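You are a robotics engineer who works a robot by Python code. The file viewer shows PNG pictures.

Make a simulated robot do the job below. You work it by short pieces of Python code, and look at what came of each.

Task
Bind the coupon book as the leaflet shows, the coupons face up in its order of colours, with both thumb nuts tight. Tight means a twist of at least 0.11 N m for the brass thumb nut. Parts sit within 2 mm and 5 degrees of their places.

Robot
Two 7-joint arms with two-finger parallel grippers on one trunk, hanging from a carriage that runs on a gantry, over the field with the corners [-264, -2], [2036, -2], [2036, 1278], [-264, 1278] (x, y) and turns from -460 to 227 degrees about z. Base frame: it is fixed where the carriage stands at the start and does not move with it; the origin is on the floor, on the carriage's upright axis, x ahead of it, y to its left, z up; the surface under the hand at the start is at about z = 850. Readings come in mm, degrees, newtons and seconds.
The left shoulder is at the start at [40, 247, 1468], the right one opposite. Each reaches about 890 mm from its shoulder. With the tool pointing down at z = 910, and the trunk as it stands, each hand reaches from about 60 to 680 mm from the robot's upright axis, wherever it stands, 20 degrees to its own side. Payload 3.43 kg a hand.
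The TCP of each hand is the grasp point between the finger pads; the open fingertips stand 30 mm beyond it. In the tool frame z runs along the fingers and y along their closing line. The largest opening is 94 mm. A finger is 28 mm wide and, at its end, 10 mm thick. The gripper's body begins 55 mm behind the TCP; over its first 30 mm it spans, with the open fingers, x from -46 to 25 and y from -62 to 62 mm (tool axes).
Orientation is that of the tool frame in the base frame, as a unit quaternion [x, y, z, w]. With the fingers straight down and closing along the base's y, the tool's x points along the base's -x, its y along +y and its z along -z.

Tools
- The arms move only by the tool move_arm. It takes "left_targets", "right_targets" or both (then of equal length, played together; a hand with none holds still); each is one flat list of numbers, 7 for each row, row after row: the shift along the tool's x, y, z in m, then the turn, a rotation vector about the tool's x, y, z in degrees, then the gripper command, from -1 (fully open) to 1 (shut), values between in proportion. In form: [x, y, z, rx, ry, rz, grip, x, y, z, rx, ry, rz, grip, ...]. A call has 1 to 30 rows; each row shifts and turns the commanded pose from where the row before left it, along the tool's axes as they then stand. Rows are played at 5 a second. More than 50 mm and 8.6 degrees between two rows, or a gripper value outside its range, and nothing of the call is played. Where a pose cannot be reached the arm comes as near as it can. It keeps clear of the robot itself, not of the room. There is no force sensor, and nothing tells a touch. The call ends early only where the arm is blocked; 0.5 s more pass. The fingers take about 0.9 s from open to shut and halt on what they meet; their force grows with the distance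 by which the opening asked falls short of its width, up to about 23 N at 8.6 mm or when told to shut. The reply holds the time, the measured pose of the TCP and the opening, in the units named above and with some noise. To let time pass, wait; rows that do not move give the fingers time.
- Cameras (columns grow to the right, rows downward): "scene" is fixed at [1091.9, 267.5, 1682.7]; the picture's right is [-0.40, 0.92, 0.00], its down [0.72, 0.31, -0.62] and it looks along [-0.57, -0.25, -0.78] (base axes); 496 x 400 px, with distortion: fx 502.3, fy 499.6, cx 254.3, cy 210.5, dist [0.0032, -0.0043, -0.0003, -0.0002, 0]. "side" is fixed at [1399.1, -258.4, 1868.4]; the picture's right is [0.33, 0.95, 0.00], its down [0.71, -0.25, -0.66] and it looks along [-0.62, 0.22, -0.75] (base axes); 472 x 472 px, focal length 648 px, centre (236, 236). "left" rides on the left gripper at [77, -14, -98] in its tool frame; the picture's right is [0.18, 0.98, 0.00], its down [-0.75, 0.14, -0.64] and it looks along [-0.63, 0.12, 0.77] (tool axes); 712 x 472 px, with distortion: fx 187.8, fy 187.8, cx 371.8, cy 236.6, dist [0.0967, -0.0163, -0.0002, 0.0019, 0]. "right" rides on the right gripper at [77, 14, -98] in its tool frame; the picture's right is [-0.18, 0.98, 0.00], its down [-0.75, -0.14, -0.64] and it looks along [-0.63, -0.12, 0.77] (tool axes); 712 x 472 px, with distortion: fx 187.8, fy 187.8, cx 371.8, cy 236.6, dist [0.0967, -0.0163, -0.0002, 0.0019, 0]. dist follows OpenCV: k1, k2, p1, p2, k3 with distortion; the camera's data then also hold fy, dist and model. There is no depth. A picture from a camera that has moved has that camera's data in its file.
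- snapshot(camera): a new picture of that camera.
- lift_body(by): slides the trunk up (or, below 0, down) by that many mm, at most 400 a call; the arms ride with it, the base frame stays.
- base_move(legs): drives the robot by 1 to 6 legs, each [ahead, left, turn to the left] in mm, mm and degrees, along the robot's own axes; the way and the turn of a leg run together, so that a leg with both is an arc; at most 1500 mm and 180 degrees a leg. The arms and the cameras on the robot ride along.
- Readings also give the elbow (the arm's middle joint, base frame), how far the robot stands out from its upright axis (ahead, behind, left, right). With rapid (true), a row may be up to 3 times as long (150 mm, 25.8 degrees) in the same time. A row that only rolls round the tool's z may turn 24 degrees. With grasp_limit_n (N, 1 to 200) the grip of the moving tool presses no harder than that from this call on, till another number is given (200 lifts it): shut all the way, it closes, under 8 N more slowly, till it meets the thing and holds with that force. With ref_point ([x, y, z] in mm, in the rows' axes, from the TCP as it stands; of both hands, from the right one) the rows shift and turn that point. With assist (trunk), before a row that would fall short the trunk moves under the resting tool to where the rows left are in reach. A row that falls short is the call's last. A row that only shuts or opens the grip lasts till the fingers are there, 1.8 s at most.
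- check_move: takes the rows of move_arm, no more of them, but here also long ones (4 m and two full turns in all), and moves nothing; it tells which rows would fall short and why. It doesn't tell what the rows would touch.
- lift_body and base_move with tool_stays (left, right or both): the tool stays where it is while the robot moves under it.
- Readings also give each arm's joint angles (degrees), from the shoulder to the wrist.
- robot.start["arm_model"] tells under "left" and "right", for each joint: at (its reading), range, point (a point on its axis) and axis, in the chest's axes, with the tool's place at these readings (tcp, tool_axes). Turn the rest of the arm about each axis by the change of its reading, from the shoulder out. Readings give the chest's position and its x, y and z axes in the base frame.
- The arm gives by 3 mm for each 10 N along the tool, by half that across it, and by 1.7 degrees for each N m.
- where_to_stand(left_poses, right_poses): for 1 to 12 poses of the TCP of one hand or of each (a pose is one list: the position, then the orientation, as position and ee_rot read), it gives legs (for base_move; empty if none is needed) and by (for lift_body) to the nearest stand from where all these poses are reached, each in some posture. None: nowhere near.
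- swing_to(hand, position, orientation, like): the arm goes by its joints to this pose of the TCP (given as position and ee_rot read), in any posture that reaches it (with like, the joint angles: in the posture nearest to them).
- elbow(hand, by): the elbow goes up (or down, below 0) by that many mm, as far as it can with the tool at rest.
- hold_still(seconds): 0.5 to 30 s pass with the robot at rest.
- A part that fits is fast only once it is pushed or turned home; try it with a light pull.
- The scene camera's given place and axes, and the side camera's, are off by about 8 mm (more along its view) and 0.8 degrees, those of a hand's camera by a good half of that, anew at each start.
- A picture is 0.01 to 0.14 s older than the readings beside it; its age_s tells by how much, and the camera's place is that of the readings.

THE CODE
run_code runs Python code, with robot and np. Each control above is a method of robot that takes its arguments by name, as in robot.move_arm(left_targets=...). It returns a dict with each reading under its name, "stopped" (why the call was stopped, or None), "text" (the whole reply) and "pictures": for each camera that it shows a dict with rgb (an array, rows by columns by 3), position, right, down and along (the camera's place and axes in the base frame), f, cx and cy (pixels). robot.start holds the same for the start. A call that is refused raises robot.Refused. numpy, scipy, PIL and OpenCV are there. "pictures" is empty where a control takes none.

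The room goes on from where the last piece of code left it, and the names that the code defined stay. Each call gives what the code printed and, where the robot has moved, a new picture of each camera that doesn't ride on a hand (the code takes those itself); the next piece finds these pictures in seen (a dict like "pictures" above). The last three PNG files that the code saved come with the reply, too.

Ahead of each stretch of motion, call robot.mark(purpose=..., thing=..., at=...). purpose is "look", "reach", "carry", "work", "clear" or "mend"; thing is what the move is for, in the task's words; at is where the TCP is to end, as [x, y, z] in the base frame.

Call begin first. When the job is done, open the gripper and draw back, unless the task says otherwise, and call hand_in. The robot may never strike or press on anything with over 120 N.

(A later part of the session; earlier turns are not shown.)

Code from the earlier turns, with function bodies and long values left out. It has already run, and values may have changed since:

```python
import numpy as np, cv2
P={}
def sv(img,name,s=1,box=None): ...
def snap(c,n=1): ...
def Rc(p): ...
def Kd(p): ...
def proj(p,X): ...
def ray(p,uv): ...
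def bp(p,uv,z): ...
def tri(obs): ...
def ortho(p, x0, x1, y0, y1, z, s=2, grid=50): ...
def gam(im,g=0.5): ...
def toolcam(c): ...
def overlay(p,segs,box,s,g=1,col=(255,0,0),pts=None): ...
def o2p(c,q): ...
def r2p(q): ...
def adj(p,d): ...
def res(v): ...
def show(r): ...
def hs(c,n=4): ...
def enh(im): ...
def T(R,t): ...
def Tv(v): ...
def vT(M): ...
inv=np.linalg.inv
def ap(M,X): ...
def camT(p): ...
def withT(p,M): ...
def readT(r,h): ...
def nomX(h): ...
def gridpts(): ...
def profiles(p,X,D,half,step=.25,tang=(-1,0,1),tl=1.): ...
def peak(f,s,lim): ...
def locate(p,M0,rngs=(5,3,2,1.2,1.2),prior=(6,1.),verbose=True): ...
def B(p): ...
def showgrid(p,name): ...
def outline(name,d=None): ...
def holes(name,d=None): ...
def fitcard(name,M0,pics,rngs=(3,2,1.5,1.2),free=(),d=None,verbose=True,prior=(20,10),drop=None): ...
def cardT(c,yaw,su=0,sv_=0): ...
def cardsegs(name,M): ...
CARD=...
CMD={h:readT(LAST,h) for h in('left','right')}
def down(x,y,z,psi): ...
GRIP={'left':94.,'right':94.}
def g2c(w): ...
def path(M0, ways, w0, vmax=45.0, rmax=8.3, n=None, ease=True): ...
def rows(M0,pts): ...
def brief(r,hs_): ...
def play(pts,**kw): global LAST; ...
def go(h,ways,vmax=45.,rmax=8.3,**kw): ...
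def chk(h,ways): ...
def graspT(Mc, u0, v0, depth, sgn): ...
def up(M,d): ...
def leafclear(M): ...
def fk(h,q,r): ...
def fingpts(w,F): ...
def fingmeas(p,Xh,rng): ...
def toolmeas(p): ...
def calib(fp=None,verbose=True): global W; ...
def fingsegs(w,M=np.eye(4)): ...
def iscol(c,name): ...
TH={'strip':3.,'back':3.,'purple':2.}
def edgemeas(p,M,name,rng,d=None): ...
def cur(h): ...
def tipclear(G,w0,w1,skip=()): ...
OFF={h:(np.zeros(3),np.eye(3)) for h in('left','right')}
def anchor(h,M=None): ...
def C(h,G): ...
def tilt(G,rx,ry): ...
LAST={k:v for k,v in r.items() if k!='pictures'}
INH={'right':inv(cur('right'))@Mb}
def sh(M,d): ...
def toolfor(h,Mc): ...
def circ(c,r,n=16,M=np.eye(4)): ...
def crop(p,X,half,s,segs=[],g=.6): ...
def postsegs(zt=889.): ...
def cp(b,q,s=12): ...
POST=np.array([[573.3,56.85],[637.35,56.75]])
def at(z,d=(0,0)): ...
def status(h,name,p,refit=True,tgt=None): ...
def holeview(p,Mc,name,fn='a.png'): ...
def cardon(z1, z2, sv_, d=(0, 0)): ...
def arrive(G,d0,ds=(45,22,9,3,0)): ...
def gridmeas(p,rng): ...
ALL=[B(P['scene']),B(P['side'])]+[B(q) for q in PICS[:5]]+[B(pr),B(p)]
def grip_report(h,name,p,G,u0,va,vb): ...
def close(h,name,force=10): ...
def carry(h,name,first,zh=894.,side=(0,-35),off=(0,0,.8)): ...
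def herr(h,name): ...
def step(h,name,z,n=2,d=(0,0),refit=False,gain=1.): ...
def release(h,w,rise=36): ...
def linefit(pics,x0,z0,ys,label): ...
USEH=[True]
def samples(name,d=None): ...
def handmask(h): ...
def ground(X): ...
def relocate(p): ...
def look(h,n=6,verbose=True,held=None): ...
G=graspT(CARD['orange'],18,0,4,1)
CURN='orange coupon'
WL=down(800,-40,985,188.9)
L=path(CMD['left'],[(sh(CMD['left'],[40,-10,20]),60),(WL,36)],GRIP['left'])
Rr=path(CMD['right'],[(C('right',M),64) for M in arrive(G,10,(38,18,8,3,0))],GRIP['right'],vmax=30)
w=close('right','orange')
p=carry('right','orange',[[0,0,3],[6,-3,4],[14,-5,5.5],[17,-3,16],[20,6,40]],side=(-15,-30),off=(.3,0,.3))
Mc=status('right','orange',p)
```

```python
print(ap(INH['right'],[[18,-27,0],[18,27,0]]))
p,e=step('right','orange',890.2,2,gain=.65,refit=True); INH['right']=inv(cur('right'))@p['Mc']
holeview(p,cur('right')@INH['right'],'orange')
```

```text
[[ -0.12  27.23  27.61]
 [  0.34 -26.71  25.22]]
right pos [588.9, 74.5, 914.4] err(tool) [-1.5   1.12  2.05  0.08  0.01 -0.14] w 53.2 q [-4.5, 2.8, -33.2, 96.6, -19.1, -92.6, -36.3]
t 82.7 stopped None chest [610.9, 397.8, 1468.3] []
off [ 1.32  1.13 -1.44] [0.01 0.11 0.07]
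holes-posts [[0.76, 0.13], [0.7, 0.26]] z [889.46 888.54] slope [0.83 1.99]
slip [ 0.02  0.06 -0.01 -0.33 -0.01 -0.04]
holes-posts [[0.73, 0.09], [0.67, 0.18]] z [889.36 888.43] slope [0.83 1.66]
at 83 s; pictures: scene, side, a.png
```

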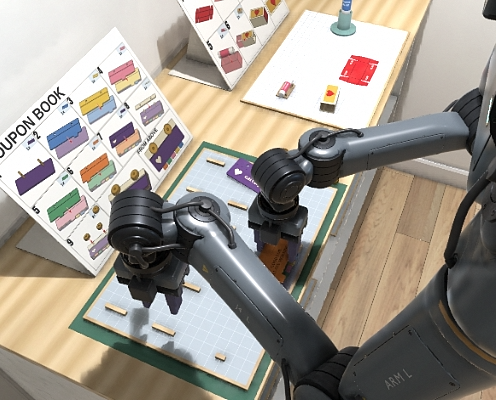

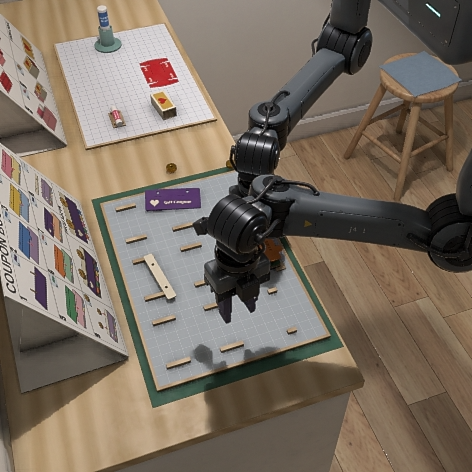

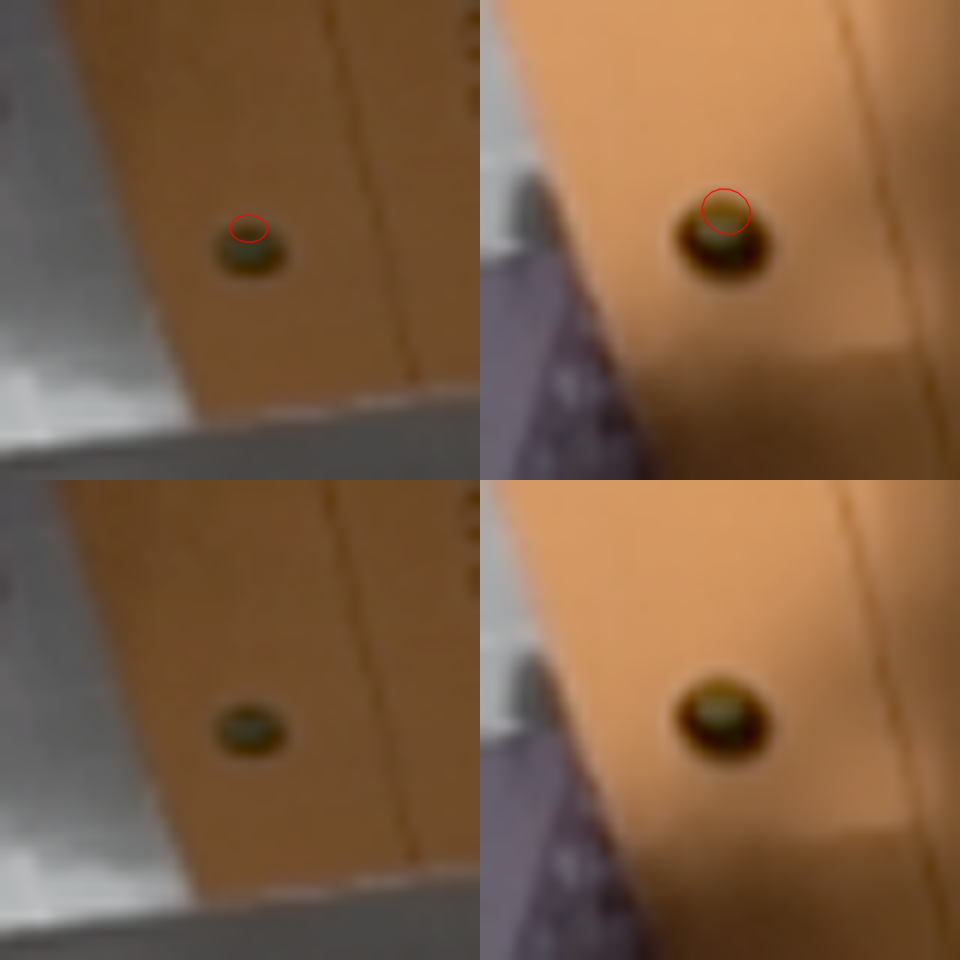

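```python
p,e=step('right','orange',878.6,4,refit=True,gain=.8)
if e>.55: p,e=step('right','orange',herr('right','orange')[1].mean()-.5,1,gain=.7)
holeview(p,cur('right')@INH['right'],'orange')
```

```text
right pos [587.4, 73.9, 907.4] err(tool) [-0.48  0.67 -1.22  0.08  0.01 -0.14] w 53.2 q [-4.1, 3.1, -33.3, 95.2, -19.1, -91.3, -36.1]
t 83.7 stopped None chest [610.9, 397.8, 1468.3] []
off [ 0.94 -0.03  1.05] [-0.01  0.12  0.06]
holes-posts [[-0.22, -1.18], [-0.28, -1.1]] z [881.55 880.61] slope [0.84 1.68]
slip [-0.14 -0.54  0.31  5.19  0.5  -0.04]
holes-posts [[-0.08, -0.5], [-0.13, -0.43]] z [883.19 882.8 ] slope [0.34 6.87]
right pos [587.8, 73.4, 905.8] err(tool) [-0.72 -0.64 -0.14  0.08  0.01 -0.14] w 53.2 q [-4.2, 3.3, -33.4, 95.2, -19.0, -91.1, -36.0]
t 84.2 stopped None chest [610.8, 397.8, 1468.3] []
off [0.29 0.17 0.43] [-0.02  0.11  0.06]
holes-posts [[-0.7, -0.18], [-0.75, -0.11]] z [880.44 879.51] slope [0.83 1.69]
at 84 s; pictures: scene, side, a.png
```

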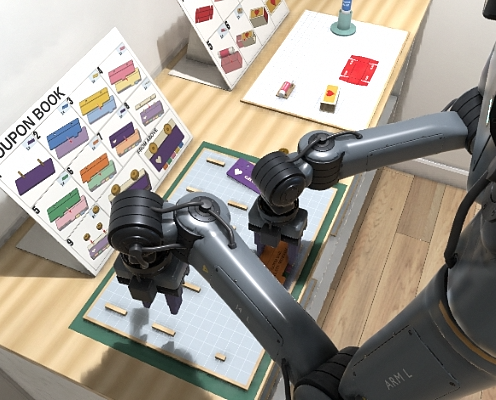

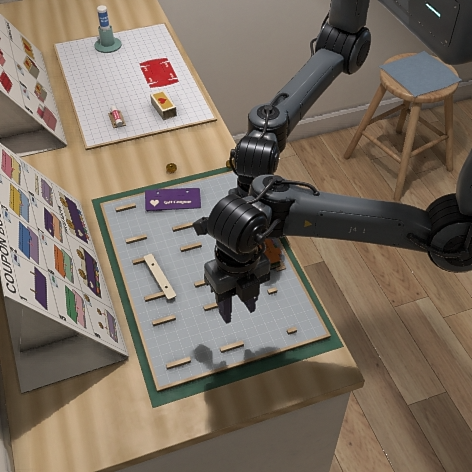

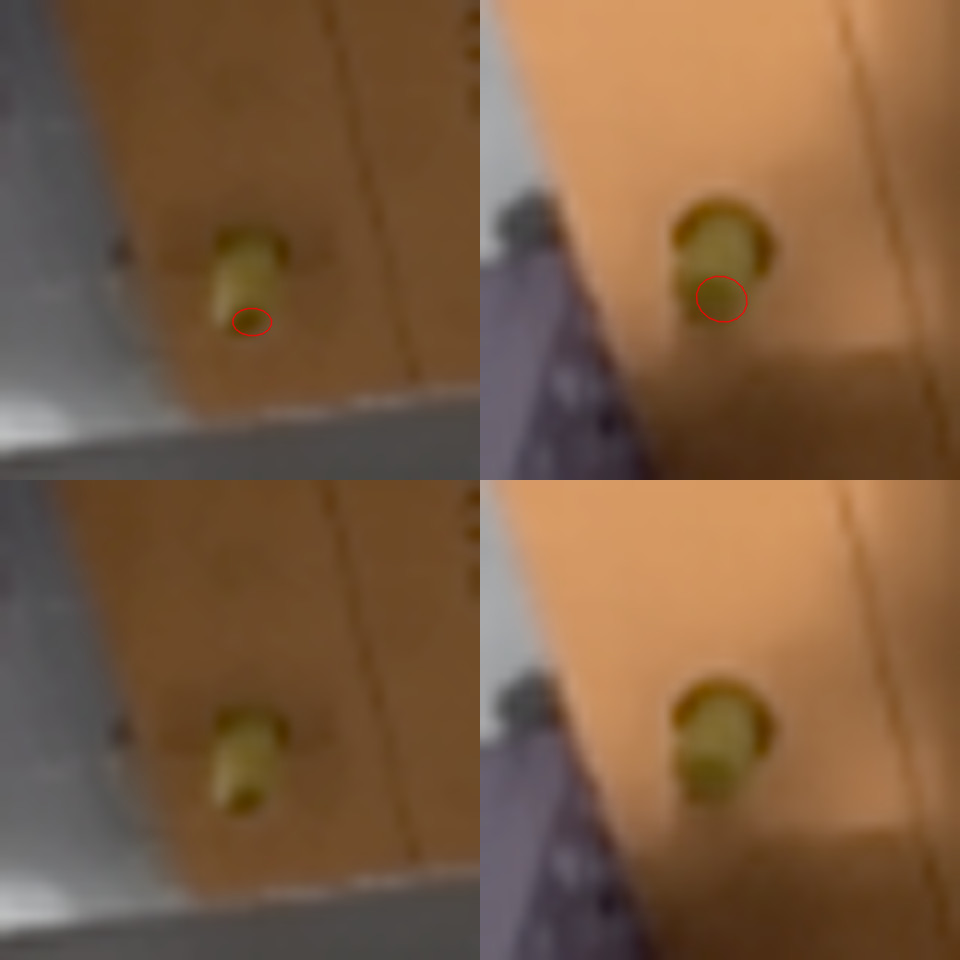

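```python
POST=POST+[0,-.55]; BK=cardT([605.33,74.25,861.5],179.92)
USEH[0]=False
p,e=step('right','orange',878.4,1,gain=.7)
if e<.6:
    p,e=step('right','orange',873.6,3,gain=.5,refit=True)
holeview(p,cur('right')@INH['right'],'orange')
```

```text
right pos [587.9, 74.0, 903.7] err(tool) [-0.33  0.24  0.4   0.08  0.01 -0.14] w 53.2 q [-4.1, 3.3, -33.6, 94.8, -19.0, -90.8, -36.0]
t 84.6 stopped None chest [610.9, 397.8, 1468.3] []
off [-0.19  0.41 -0.05] [0.   0.13 0.06]
holes-posts [[-0.68, 0.33], [-0.74, 0.4]] z [878.38 877.42] slope [0.86 1.67]
at 85 s; pictures: scene, side, a.png
```

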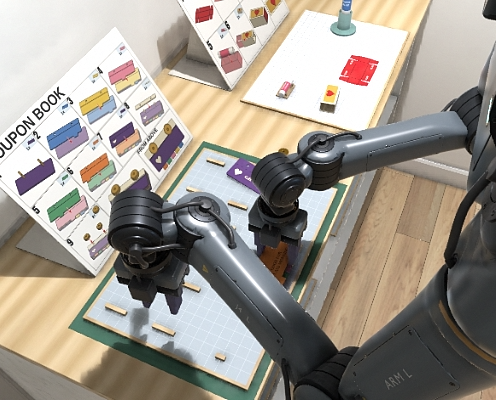

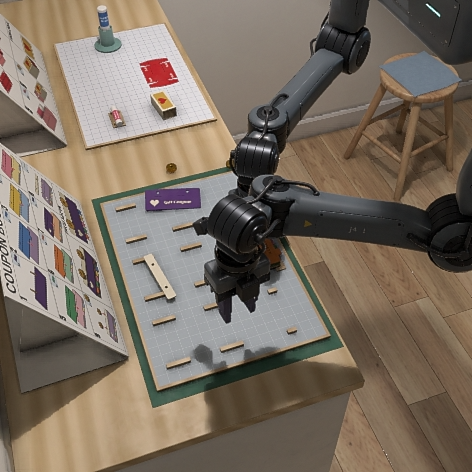

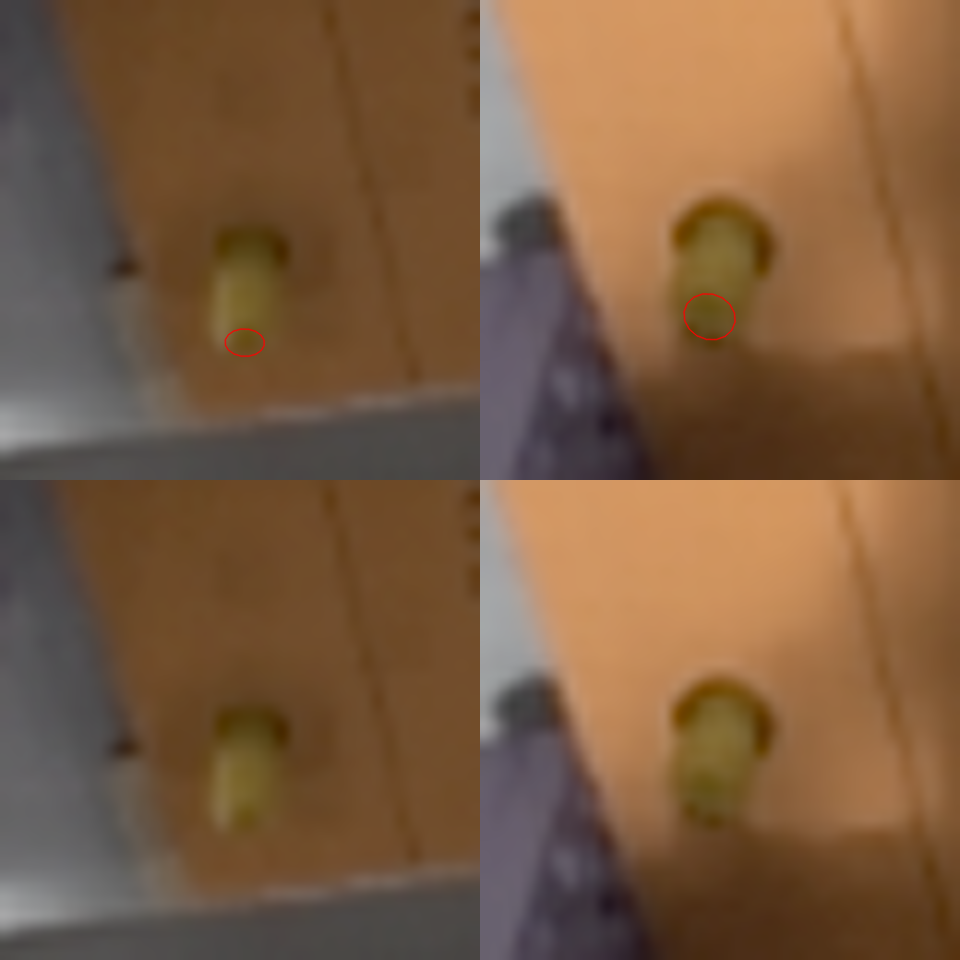

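```python
p,e=step('right','orange',877.9,1,gain=.8)
if e<.65:
    p,e=step('right','orange',873.6,3,gain=.5,refit=True)
holeview(p,cur('right')@INH['right'],'orange')
```

```text
right pos [589.7, 73.7, 903.9] err(tool) [-1.56  0.22  0.17  0.08  0.01 -0.03] w 53.2 q [-3.9, 3.2, -33.7, 94.6, -18.9, -90.8, -35.9]
t 85.1 stopped None chest [610.8, 397.8, 1468.3] []
off [0.43 0.02 0.01] [-0.    0.14  0.05]
holes-posts [[0.51, -0.35], [0.45, -0.28]] z [878.44 877.48] slope [0.86 1.67]
right pos [588.2, 73.5, 901.4] err(tool) [-0.25 -0.1  -1.67  0.31  0.01 -0.14] w 53.7 q [-3.8, 3.5, -34.1, 94.5, -18.8, -90.4, -35.6]
t 86.0 stopped None chest [610.9, 397.7, 1468.3] []
off [ 0.38 -0.27  3.  ] [-0.23  0.19  0.05]
holes-posts [[0.19, -0.58], [0.13, -0.52]] z [877.15 876.13] slope [0.91 1.9 ]
slip [-0.12 -0.27 -0.35  2.26 -1.16  0.12]
holes-posts [[0.38, -0.31], [0.28, -0.19]] z [878.15 875.83] slope [2.08 4.16]
at 86 s; pictures: scene, side, a.png
```

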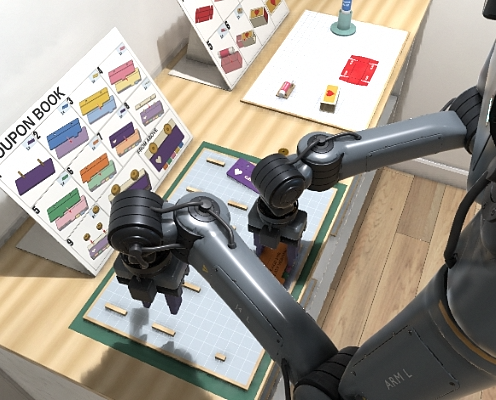

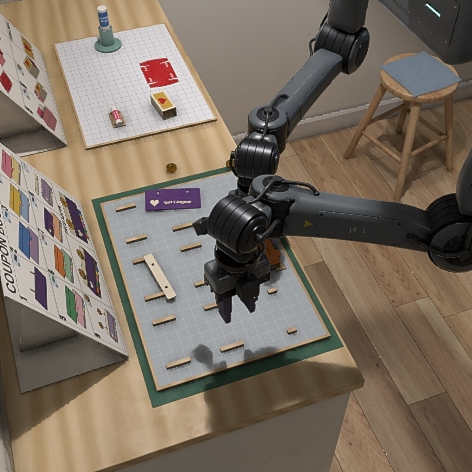

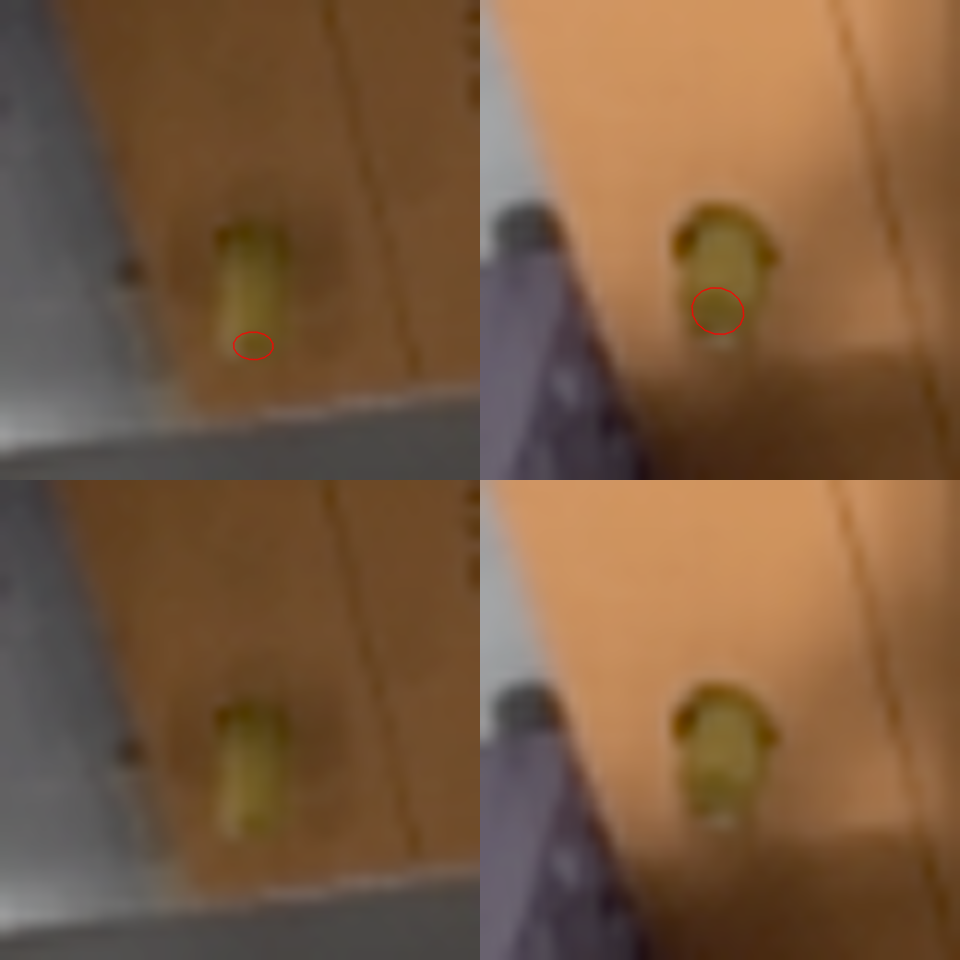

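```python
robot.mark(purpose='mend',thing=CURN,at=toolfor('right',at(873))[:3,3].tolist())
M=CMD['right']
play({'right':[(sh(M,[0,0,3.2]),0),(sh(M,[-.2,.7,3.8]),0)]})
p=look('right',held='orange',verbose=False); status('right','orange',p,False); status('right','orange',p)
holeview(p,cur('right')@INH['right'],'orange')
```

```text
right pos [588.2, 75.1, 902.4] err(tool) [-0.52  0.77  1.14  0.08  0.13 -0.03] w 53.2 q [-4.0, 3.4, -33.9, 94.5, -18.9, -90.5, -35.7]
t 86.6 stopped None chest [610.9, 397.8, 1468.1] []
off [ 0.68  0.43 -1.25] [-0.    0.13  0.06]
holes-posts [[0.31, 0.92], [0.26, 1.0]] z [876.62 875.66] slope [0.86 1.67]
slip [-0.09 -0.26 -0.37  2.4  -1.88  0.16]
holes-posts [[0.5, 1.17], [0.38, 1.32]] z [878.04 874.98] slope [2.74 4.07]
at 87 s; pictures: scene, side, a.png
```

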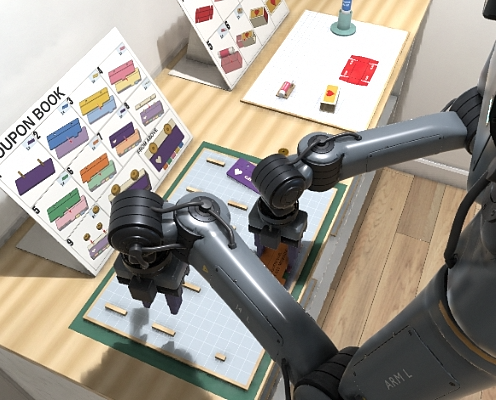

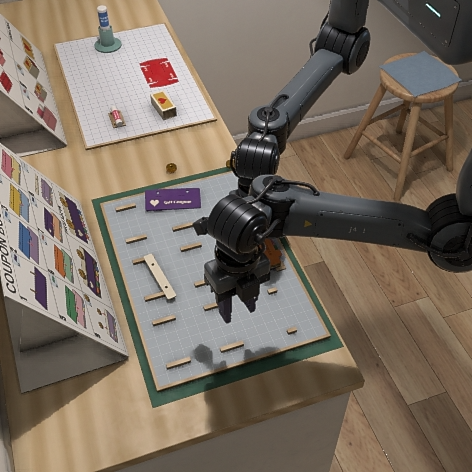

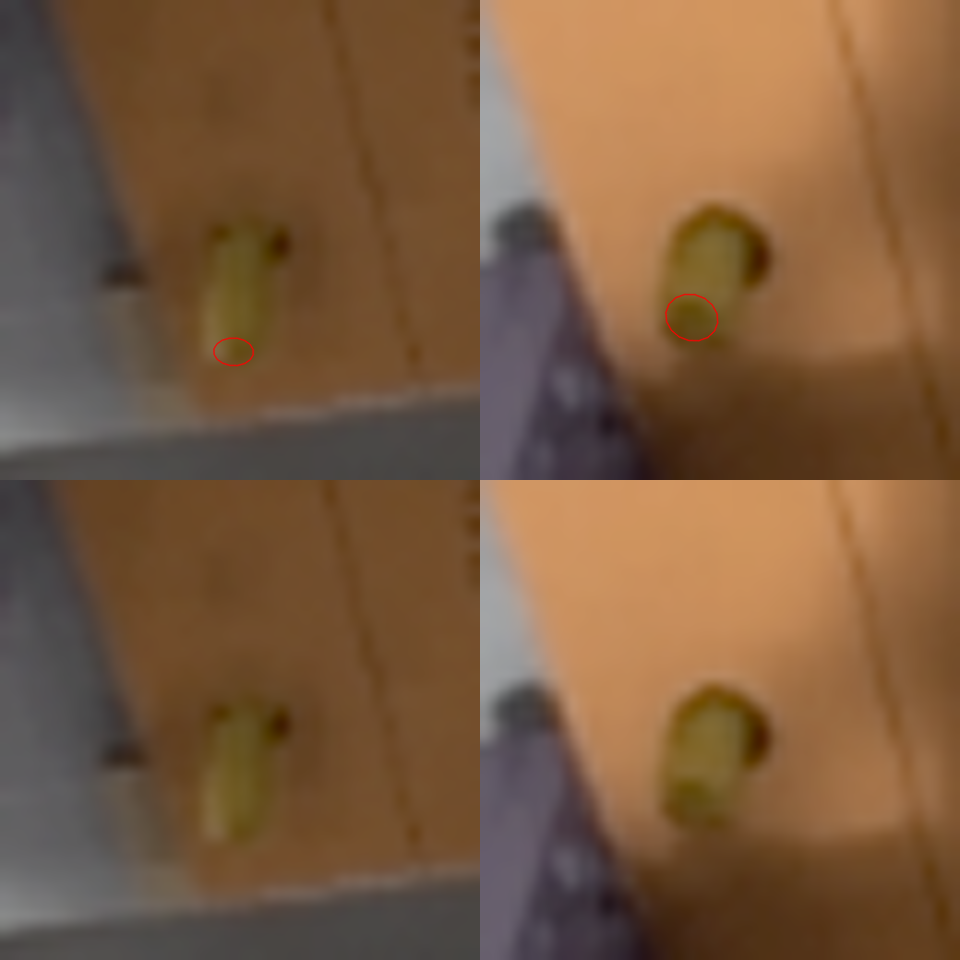

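```python
M=CMD['right']
play({'right':[(sh(M,[-.2,-.35,-.4]),0),(sh(M,[-.3,-.6,-1.0]),0),(sh(M,[-.3,-.8,-1.8]),0),(sh(M,[-.3,-.8,-2.6]),0)]})
p=look('right',held='orange',verbose=False); status('right','orange',p,False); Mc=status('right','orange',p)
holeview(p,cur('right')@INH['right'],'orange')
```

```text
right pos [588.0, 73.5, 900.7] err(tool) [-0.6  -0.02  0.23  0.08  0.13 -0.03] w 53.2 q [-3.9, 3.4, -33.7, 94.1, -19.0, -90.1, -35.8]
t 87.9 stopped None chest [610.9, 397.8, 1468.3] []
off [ 0.15  0.11 -0.55] [-0.01  0.11  0.05]
holes-posts [[-0.5, -0.21], [-0.56, -0.14]] z [874.71 873.78] slope [0.83 1.68]
slip [-0.2  -0.14 -0.24  1.01 -1.58  0.21]
holes-posts [[-0.2, -0.14], [-0.31, 0.08]] z [875.66 872.97] slope [2.42 2.68]
at 88 s; pictures: scene, side, a.png
```

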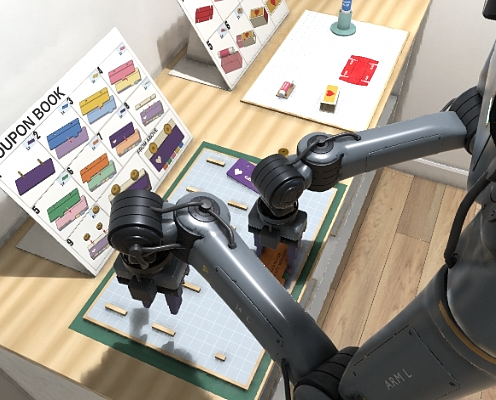

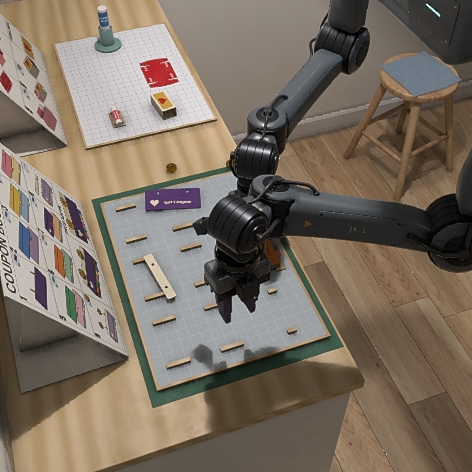

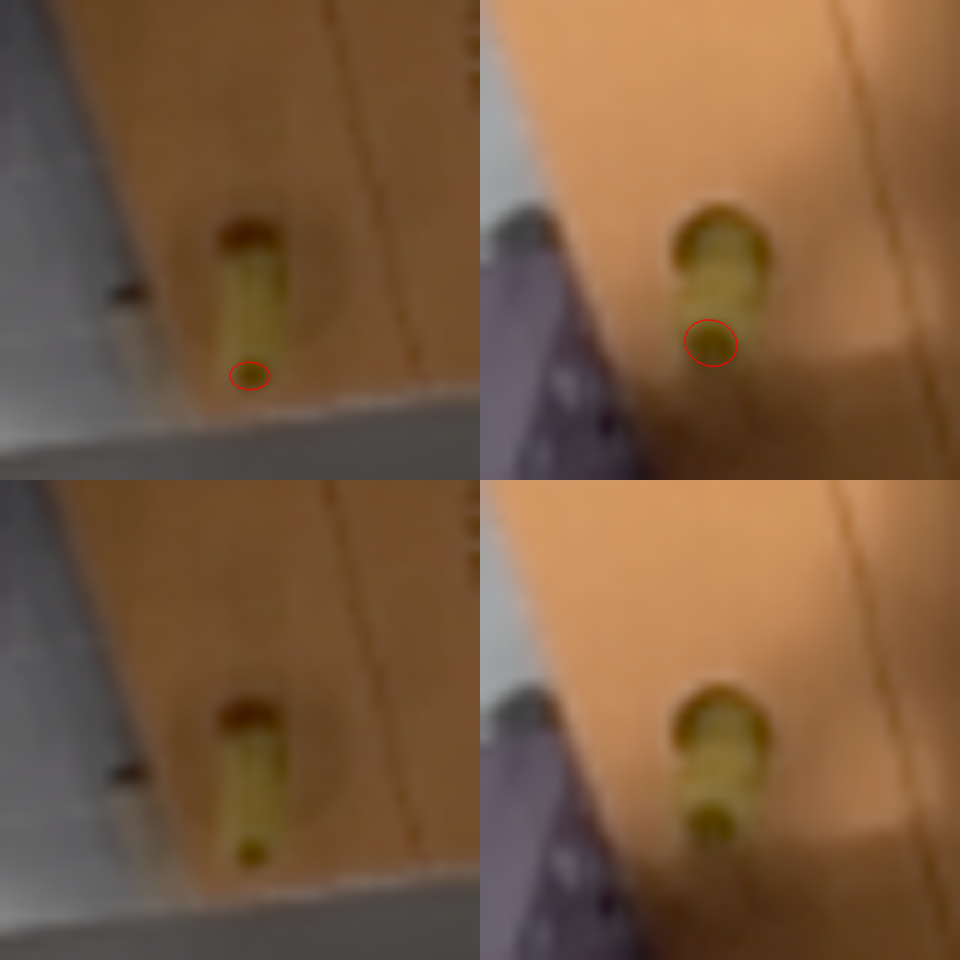

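```python
play({'right':[(sh(CMD['right'],[0,0,-.8]),0)]})
OFF['right']=(np.array([.4,.2,.3]),np.eye(3))
r=play({'right':release('right',64,42)[1:]})
p=look('right',held='none')
Mc=fitcard('orange',at(871.9),[B(p)],rngs=(3,2,1.2)); USEH[0]=True; print(ap(Mc,holes('orange')))
sv(overlay(B(p),cardsegs('orange',Mc),(240,40,520,280),4,.7),'b.png')
CARD['orange']=at(871.9)
ps=withT(snap('side',6),P['side']['Tb']); pc=withT(snap('scene',6),P['scene']['Tb'])
fitcard('purple',CARD['purple'],[ps,pc],rngs=(2,1.2)); fitcard('purple',CARD['purple'],ALL[:2],rngs=(2,1.2))
for u0 in(-30,-20,-10,0,10,20): print(u0,tipclear(graspT(CARD['purple'],u0,0,4,1),64,54,('purple',)))
```

```text
right pos [588.2, 73.7, 899.8] err(tool) [-0.8   0.17  0.33  0.08 -0.22 -0.03] w 53.5 q [-3.9, 3.5, -33.7, 94.0, -19.0, -89.9, -35.9]
t 88.2 stopped None chest [610.8, 397.8, 1468.3] []
right pos [586.8, 75.5, 940.7] err(tool) [ 0.56  1.97  1.47  0.08 -0.33 -0.03] w 64.8 q [-5.9, 1.7, -31.3, 101.3, -20.0, -96.8, -37.4]
t 89.7 stopped None chest [610.9, 397.8, 1468.2] []
n 571 med px 0.066 shift [ 0.32 -0.91  0.41] [ 0.28  0.05 -0.08] sd [0.06 0.09 0.07 0.02 0.02 0.01]
off [-0.75  1.61 -0.42] [-0.04 -0.06  0.09]
orange c [604.62  74.46 871.77] yaw -179.78 slope u,v [-0.    0.08] n [131] med 0.47 sd [0.08 0.05 0.19 0.42 0.15 0.06] {}
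[[636.69  56.59 871.8 ]
 [572.69  56.34 871.8 ]]
purple c [416.62 -50.07 866.69] yaw 75.62 slope u,v [-1.93 10.41] n [148, 78] med 0.52 sd [0.1  0.3  0.48 0.29 0.43 0.29] {}
purple c [413.66 -50.63 866.06] yaw 72.21 slope u,v [-3.4  10.67] n [143, 155] med 0.52 sd [0.09 0.16 0.29 0.26 0.26 0.15] {}
-30 [(np.float64(10.2), 'ground'), (np.float64(-0.0), 'ground')]
-20 [(np.float64(9.7), 'ground'), (np.float64(-0.6), 'ground')]
-10 [(np.float64(9.1), 'ground'), (np.float64(-1.1), 'ground')]
0 [(np.float64(8.6), 'ground'), (np.float64(-1.7), 'ground')]
10 [(np.float64(8.0), 'ground'), (np.float64(-2.2), 'ground')]
20 [(np.float64(7.5), 'ground'), (np.float64(-2.7), 'ground')]
at 90 s; pictures: scene, side, b.png
```

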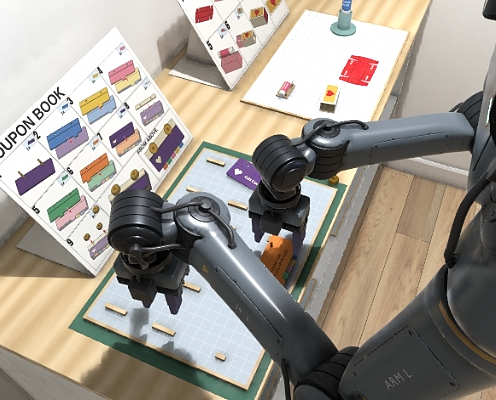

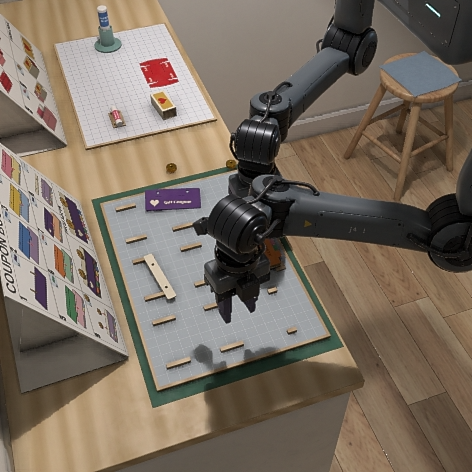

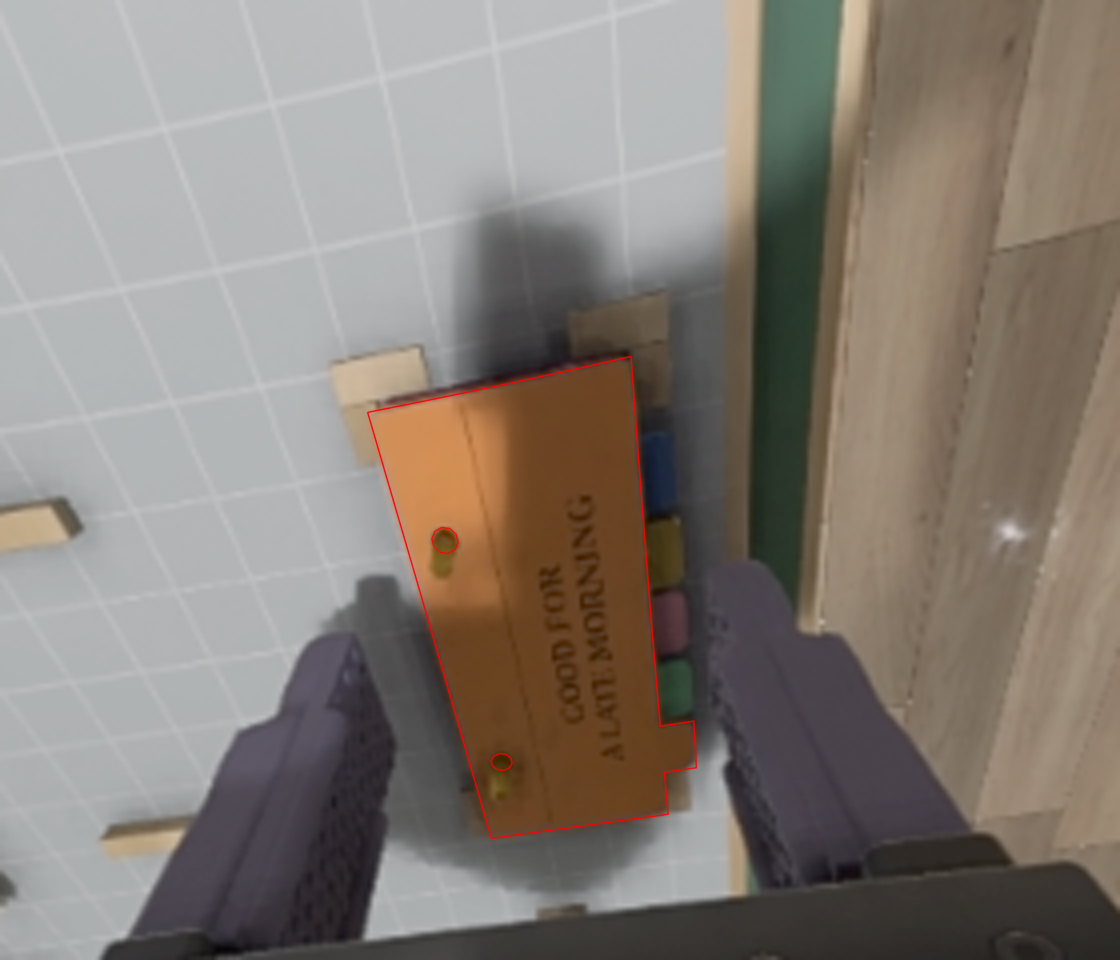

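```python
CARD['purple']=cardT([416.8,-49.8,867.4],75.2,-2,9)
G=tilt(graspT(CARD['purple'],-20,0,3.5,1),0,0)
CURN='front cover'; robot.mark(purpose='reach',thing=CURN,at=G[:3,3].tolist())
OFF['right']=(np.array([.5,.3,0]),np.eye(3))
r=go('right',[(sh(CMD['right'],[-30,-14,6]),66)]+[(C('right',M),66) for M in arrive(G,14,(36,18,8,3,0))])
p=look('right'); print('vs target',vT(inv(up(G,14))@cur('right')))
Mp=fitcard('purple',CARD['purple'],[B(p)],rngs=(3,2,1.2))
ps2=withT(snap('side',6),P['side']['Tb'])
Mp2=fitcard('purple',Mp,[B(p),ps,pc],rngs=(2,1.2))
print(ap(Mp,[[-60,-27,0],[-60,27,0],[60,27,0],[60,-27,0]]))
sv(overlay(B(p),cardsegs('purple',Mp)+fingsegs(LAST['right_grip_width'],cur('right')),(200,0,560,290),4,.6),'b.png')
```

```text
right pos [419.4, -69.4, 908.3] err(tool) [ 0.72  1.53 -0.5  -0.14 -0.32 -0.26] w 66.6 q [8.2, 6.3, -21.4, 82.1, 18.2, -91.1, 18.5]
t 93.7 stopped None chest [610.9, 397.8, 1468.3] []
n 225 med px 0.074 shift [-0.19  1.24  0.48] [-0.27  0.31 -0.1 ] sd [0.08 0.09 0.06 0.04 0.02 0.02]
off [0.76 0.83 0.77] [-0.27 -0.04  0.32]
vs target [ 0.56 -0.01 -0.8  -0.12 -0.29 -0.27]
purple c [415.92 -49.97 867.78] yaw 75.63 slope u,v [-1.43  9.08] n [153] med 0.66 sd [0.03 0.04 0.12 0.37 0.12 0.05] {}
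purple c [415.32 -49.81 865.8 ] yaw 76.35 slope u,v [-2.96 10.86] n [147, 149, 75] med 0.78 sd [0.02 0.04 0.11 0.32 0.13 0.05] {}
[[ 426.83 -114.8   865.01]
 [ 375.23 -101.35  873.53]
 [ 405.01   14.85  870.54]
 [ 456.61    1.41  862.02]]
at 94 s; pictures: scene, side, b.png
```

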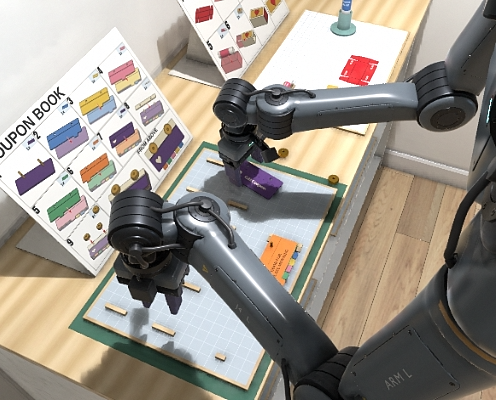

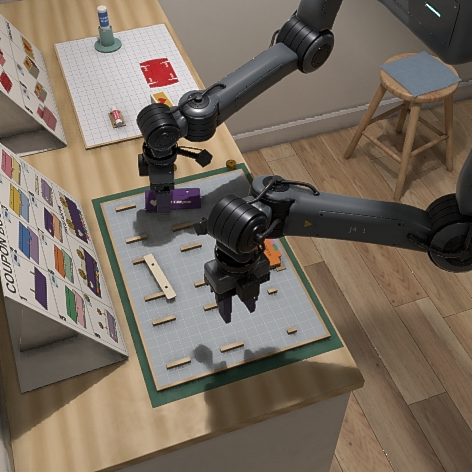

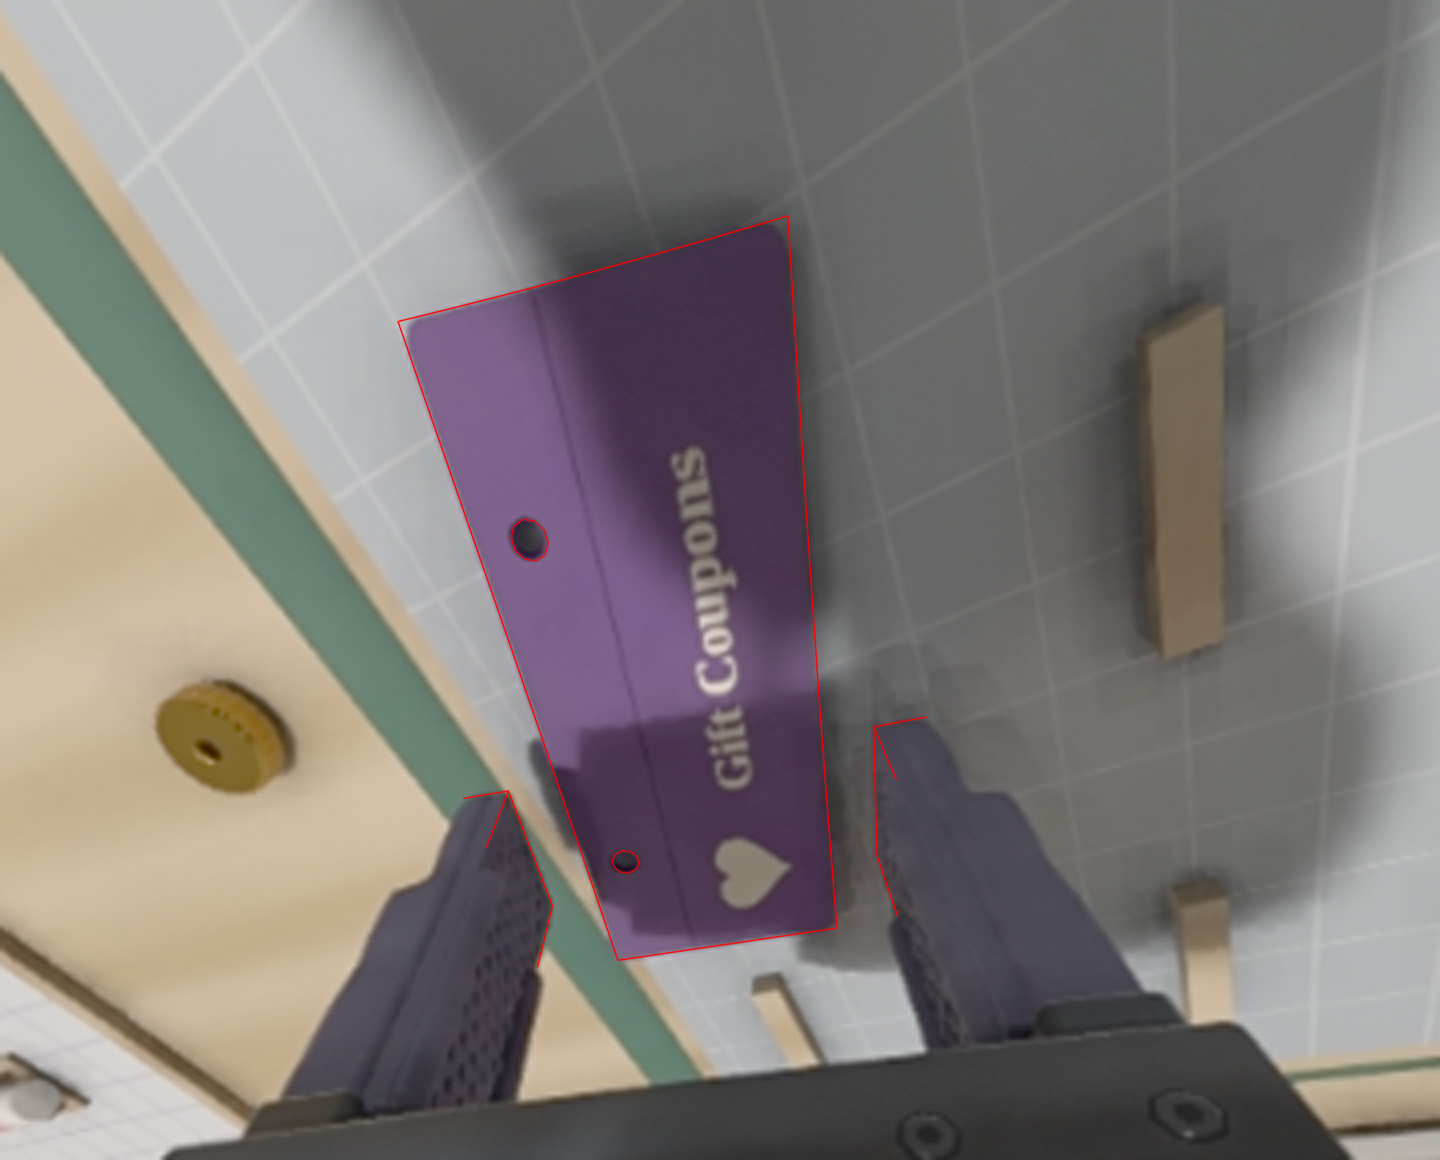

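```python
TH['purple']=3.5
CARD['purple']=cardT([415.95,-50,867.4],75.6,-2.1,8.6)
G0=graspT(CARD['purple'],-20,0,3.9,1)
for rx in(-.8,0,.8): print(rx,tipclear(tilt(G0,rx,0),61,54,('purple',)))
G=tilt(G0,.8,0) if tipclear(tilt(G0,.8,0),61,54,('purple',))[1][0]>tipclear(G0,61,54,('purple',))[1][0] else tilt(G0,-.8,0)
OFF['right']=(np.array([.8,.5,.6]),np.eye(3))
r=go('right',[(C('right',up(G,7)),62),(C('right',up(G,3)),61),(C('right',up(G,1)),61),(C('right',G),61)])
p=look('right'); Mc,I=grip_report('right','purple',p,G,-20,-27,27); print(tipclear(cur('right'),61,54,('purple',)))
```

```text
-0.8 [(np.float64(9.4), 'ground'), (np.float64(0.3), 'ground')]
0 [(np.float64(9.8), 'ground'), (np.float64(-0.3), 'ground')]
0.8 [(np.float64(10.2), 'ground'), (np.float64(-0.8), 'ground')]
right pos [415.3, -70.4, 892.4] err(tool) [-0.16  1.73  0.76 -0.01 -0.29 -0.19] w 60.9 q [7.8, 4.9, -18.7, 79.7, 17.1, -87.9, 16.9]
t 94.8 stopped None chest [610.8, 397.8, 1468.3] []
n 190 med px 0.06 shift [-0.29 -0.52 -0.37] [-0.24  0.2  -0.12] sd [0.08 0.09 0.07 0.04 0.03 0.02]
off [ 0.76 -0.58  0.53] [-0.22  0.04  0.25]
vs target [-1.05  0.24  0.08 -0.03 -0.25 -0.22] card moved [ 0.03  0.26 -0.07  0.07 -0.18  0.29]
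edges in tool [[1.23, 26.64, 26.56], [1.15, -27.35, 25.72]]
[(np.float64(9.3), 'ground'), (np.float64(0.2), 'ground')]
at 95 s; pictures: scene, side
```

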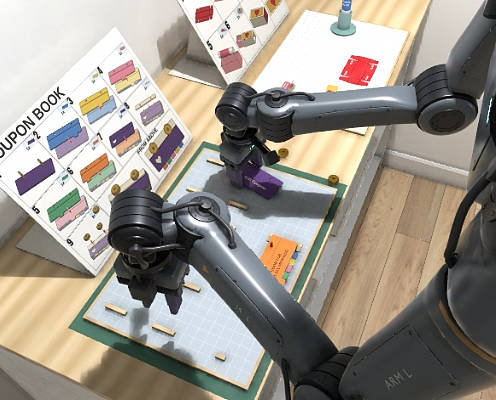

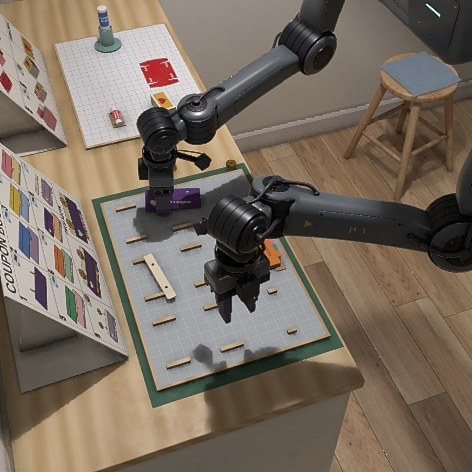

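```python
w=close('right','purple',12); assert 52<w<55
robot.mark(purpose='carry',thing=CURN,at=toolfor('right',at(876))[:3,3].tolist())
p=carry('right','purple',[[0,0,8],[4,4,38]],zh=896.,side=(-35,-20),off=(.5,.8,-.2))
Mc=status('right','purple',p); INH['right']=inv(cur('right'))@Mc; holeview(p,Mc,'purple')
sv(overlay(B(p),cardsegs('purple',Mc),(200,0,560,290),3,.7),'b.png')
```

```text
right pos [414.9, -70.3, 893.0] err(tool) [-0.19  1.24  0.22  0.15 -0.32 -0.26] w 53.6 q [7.9, 5.0, -19.0, 79.6, 17.2, -87.8, 17.0]
t 95.9 stopped None chest [610.8, 397.7, 1468.3] []
n 226 med px 0.074 shift [ 0.63 -0.19 -0.52] [-0.08 -0.02 -0.05] sd [0.08 0.08 0.07 0.04 0.02 0.02]
off [ 1.3  -0.87  0.12] [-0.27  0.11  0.28]
purple c [417.37 -49.49 867.43] yaw 75.18 slope u,v [-1.84  8.2 ] n [135] med 0.61 sd [0.02 0.04 0.08 0.27 0.09 0.04] {}
in hand [  22.17    0.5    25.34 -179.6    -0.97    0.99]
rows 19 lowest near posts 893.2 leaflet 133
right pos [627.7, 73.7, 922.1] err(tool) [-0.99  0.71 -0.3   0.05 -0.05 -0.03] w 53.6 q [-2.4, -0.2, -35.5, 93.9, -21.4, -92.1, -32.0]
t 99.9 stopped None chest [610.8, 397.8, 1468.3] []
n 456 med px 0.066 shift [0.21 0.17 0.28] [ 0.05  0.04 -0.06] sd [0.06 0.09 0.08 0.02 0.02 0.02]
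off [0.64 1.07 0.02] [0.   0.05 0.07]
slip [ 0.03  0.11 -0.55  0.64  0.55  0.11]
holes-posts [[0.15, 0.02], [0.1, 0.24]] z [895.61 896.16] slope [-0.5   0.64]
at 100 s; pictures: scene, side, a.png, b.png
```

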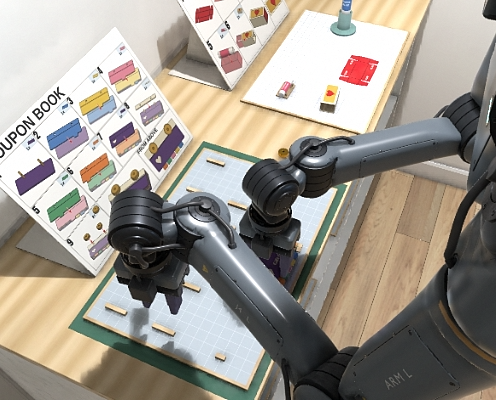

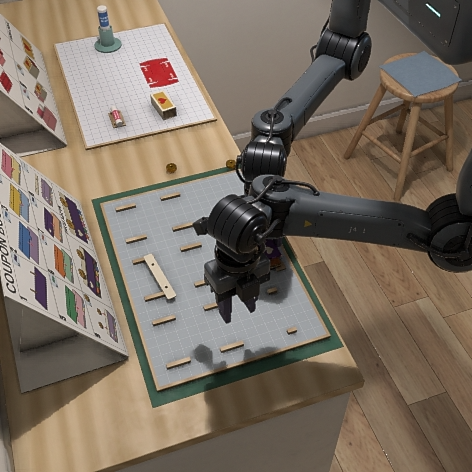

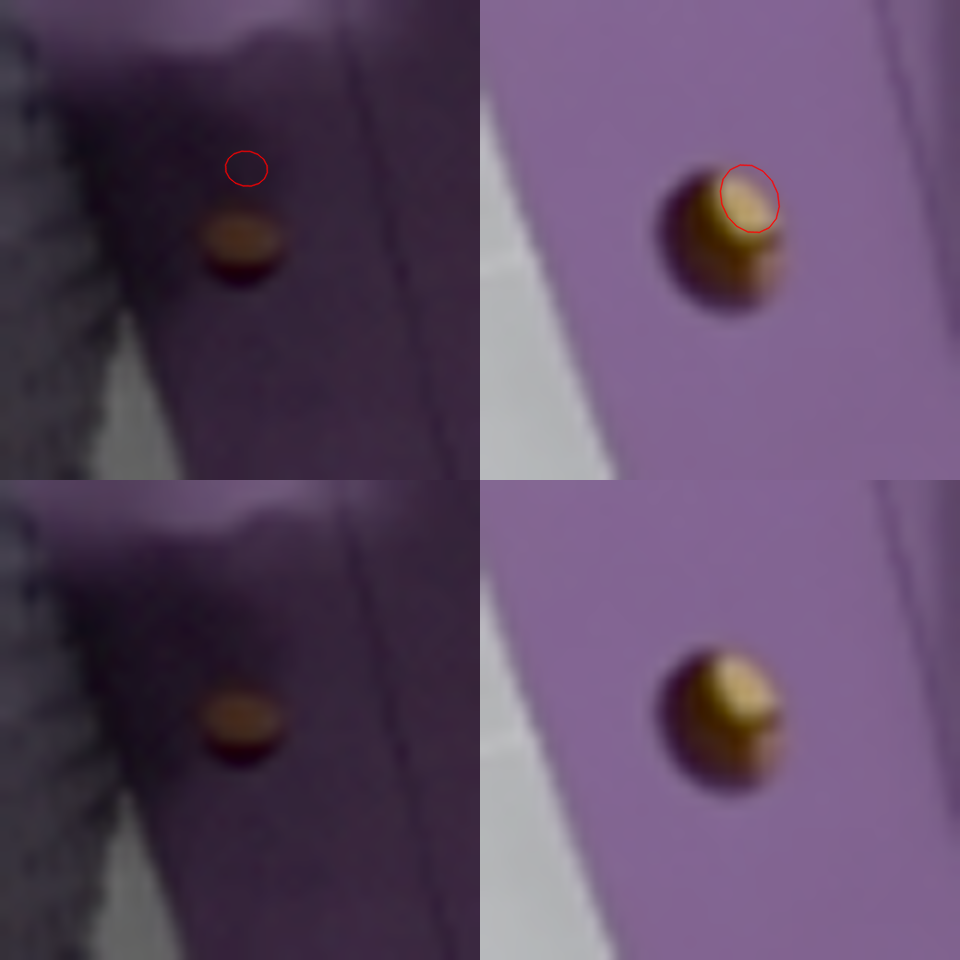

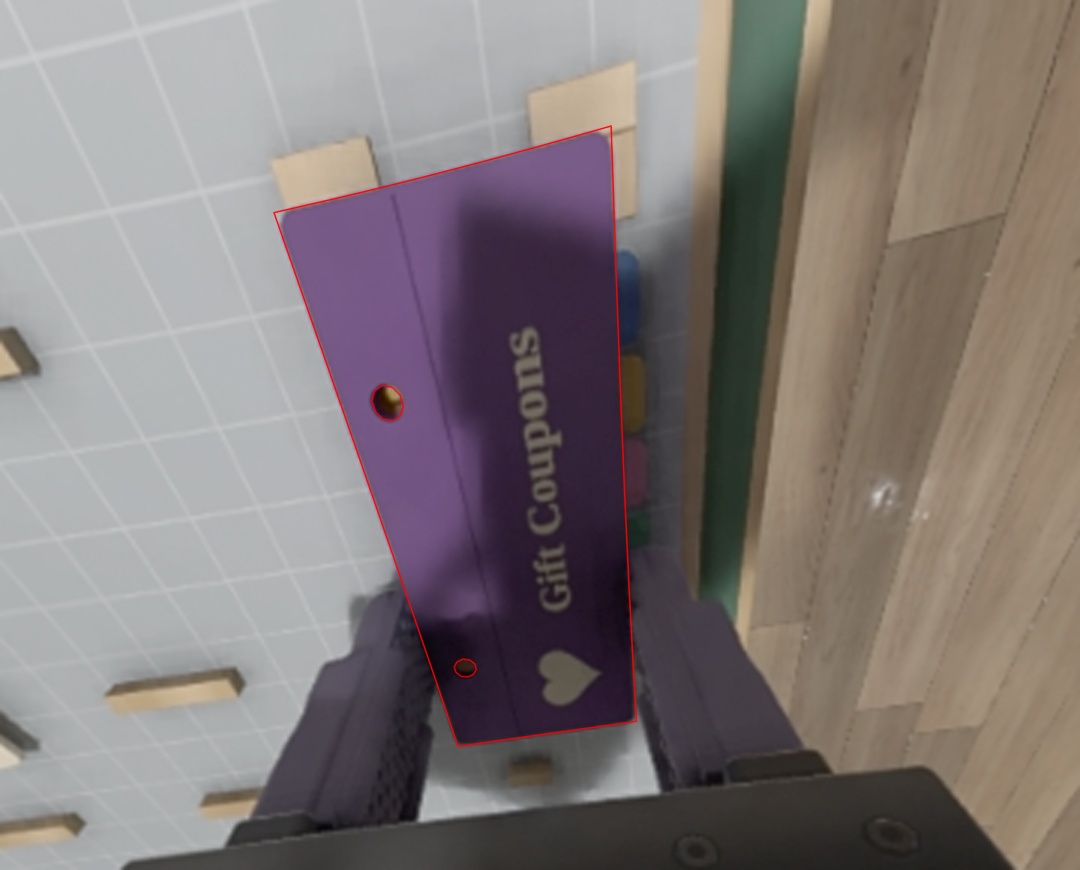

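```python
USEH[0]=False
p,e=step('right','purple',891.8,2,gain=.7)
if e>.85: p,e=step('right','purple',herr('right','purple')[1].mean(),1,gain=.7)
if e<.85:
    p,e=step('right','purple',880.6,4,refit=True,gain=.7)
holeview(p,cur('right')@INH['right'],'purple')
```

```text
right pos [628.9, 74.0, 918.2] err(tool) [-2.28  1.09 -0.47  0.05 -0.05 -0.03] w 53.6 q [-2.2, 0.0, -35.7, 93.3, -21.3, -91.4, -31.8]
t 100.6 stopped None chest [610.9, 397.8, 1468.3] []
off [0.98 0.99 0.34] [-0.05 -0.    0.05]
holes-posts [[0.42, -0.16], [0.37, 0.04]] z [891.81 892.43] slope [-0.55  0.69]
right pos [628.9, 73.4, 905.6] err(tool) [-2.54  0.44  0.61  0.05 -0.05 -0.03] w 53.6 q [-1.5, 0.4, -36.4, 91.1, -20.9, -89.4, -31.4]
t 101.7 stopped None chest [610.9, 397.8, 1468.3] []
off [ 1.28  0.49 -0.43] [-0.02  0.01  0.05]
holes-posts [[0.44, -0.6], [0.38, -0.4]] z [879.52 880.13] slope [-0.54  0.66]
slip [ 0.14  0.01  0.16 -0.26  0.01  0.01]
holes-posts [[0.3, -0.62], [0.25, -0.41]] z [879.59 880.21] slope [-0.55  0.4 ]
at 102 s; pictures: scene, side, a.png
```

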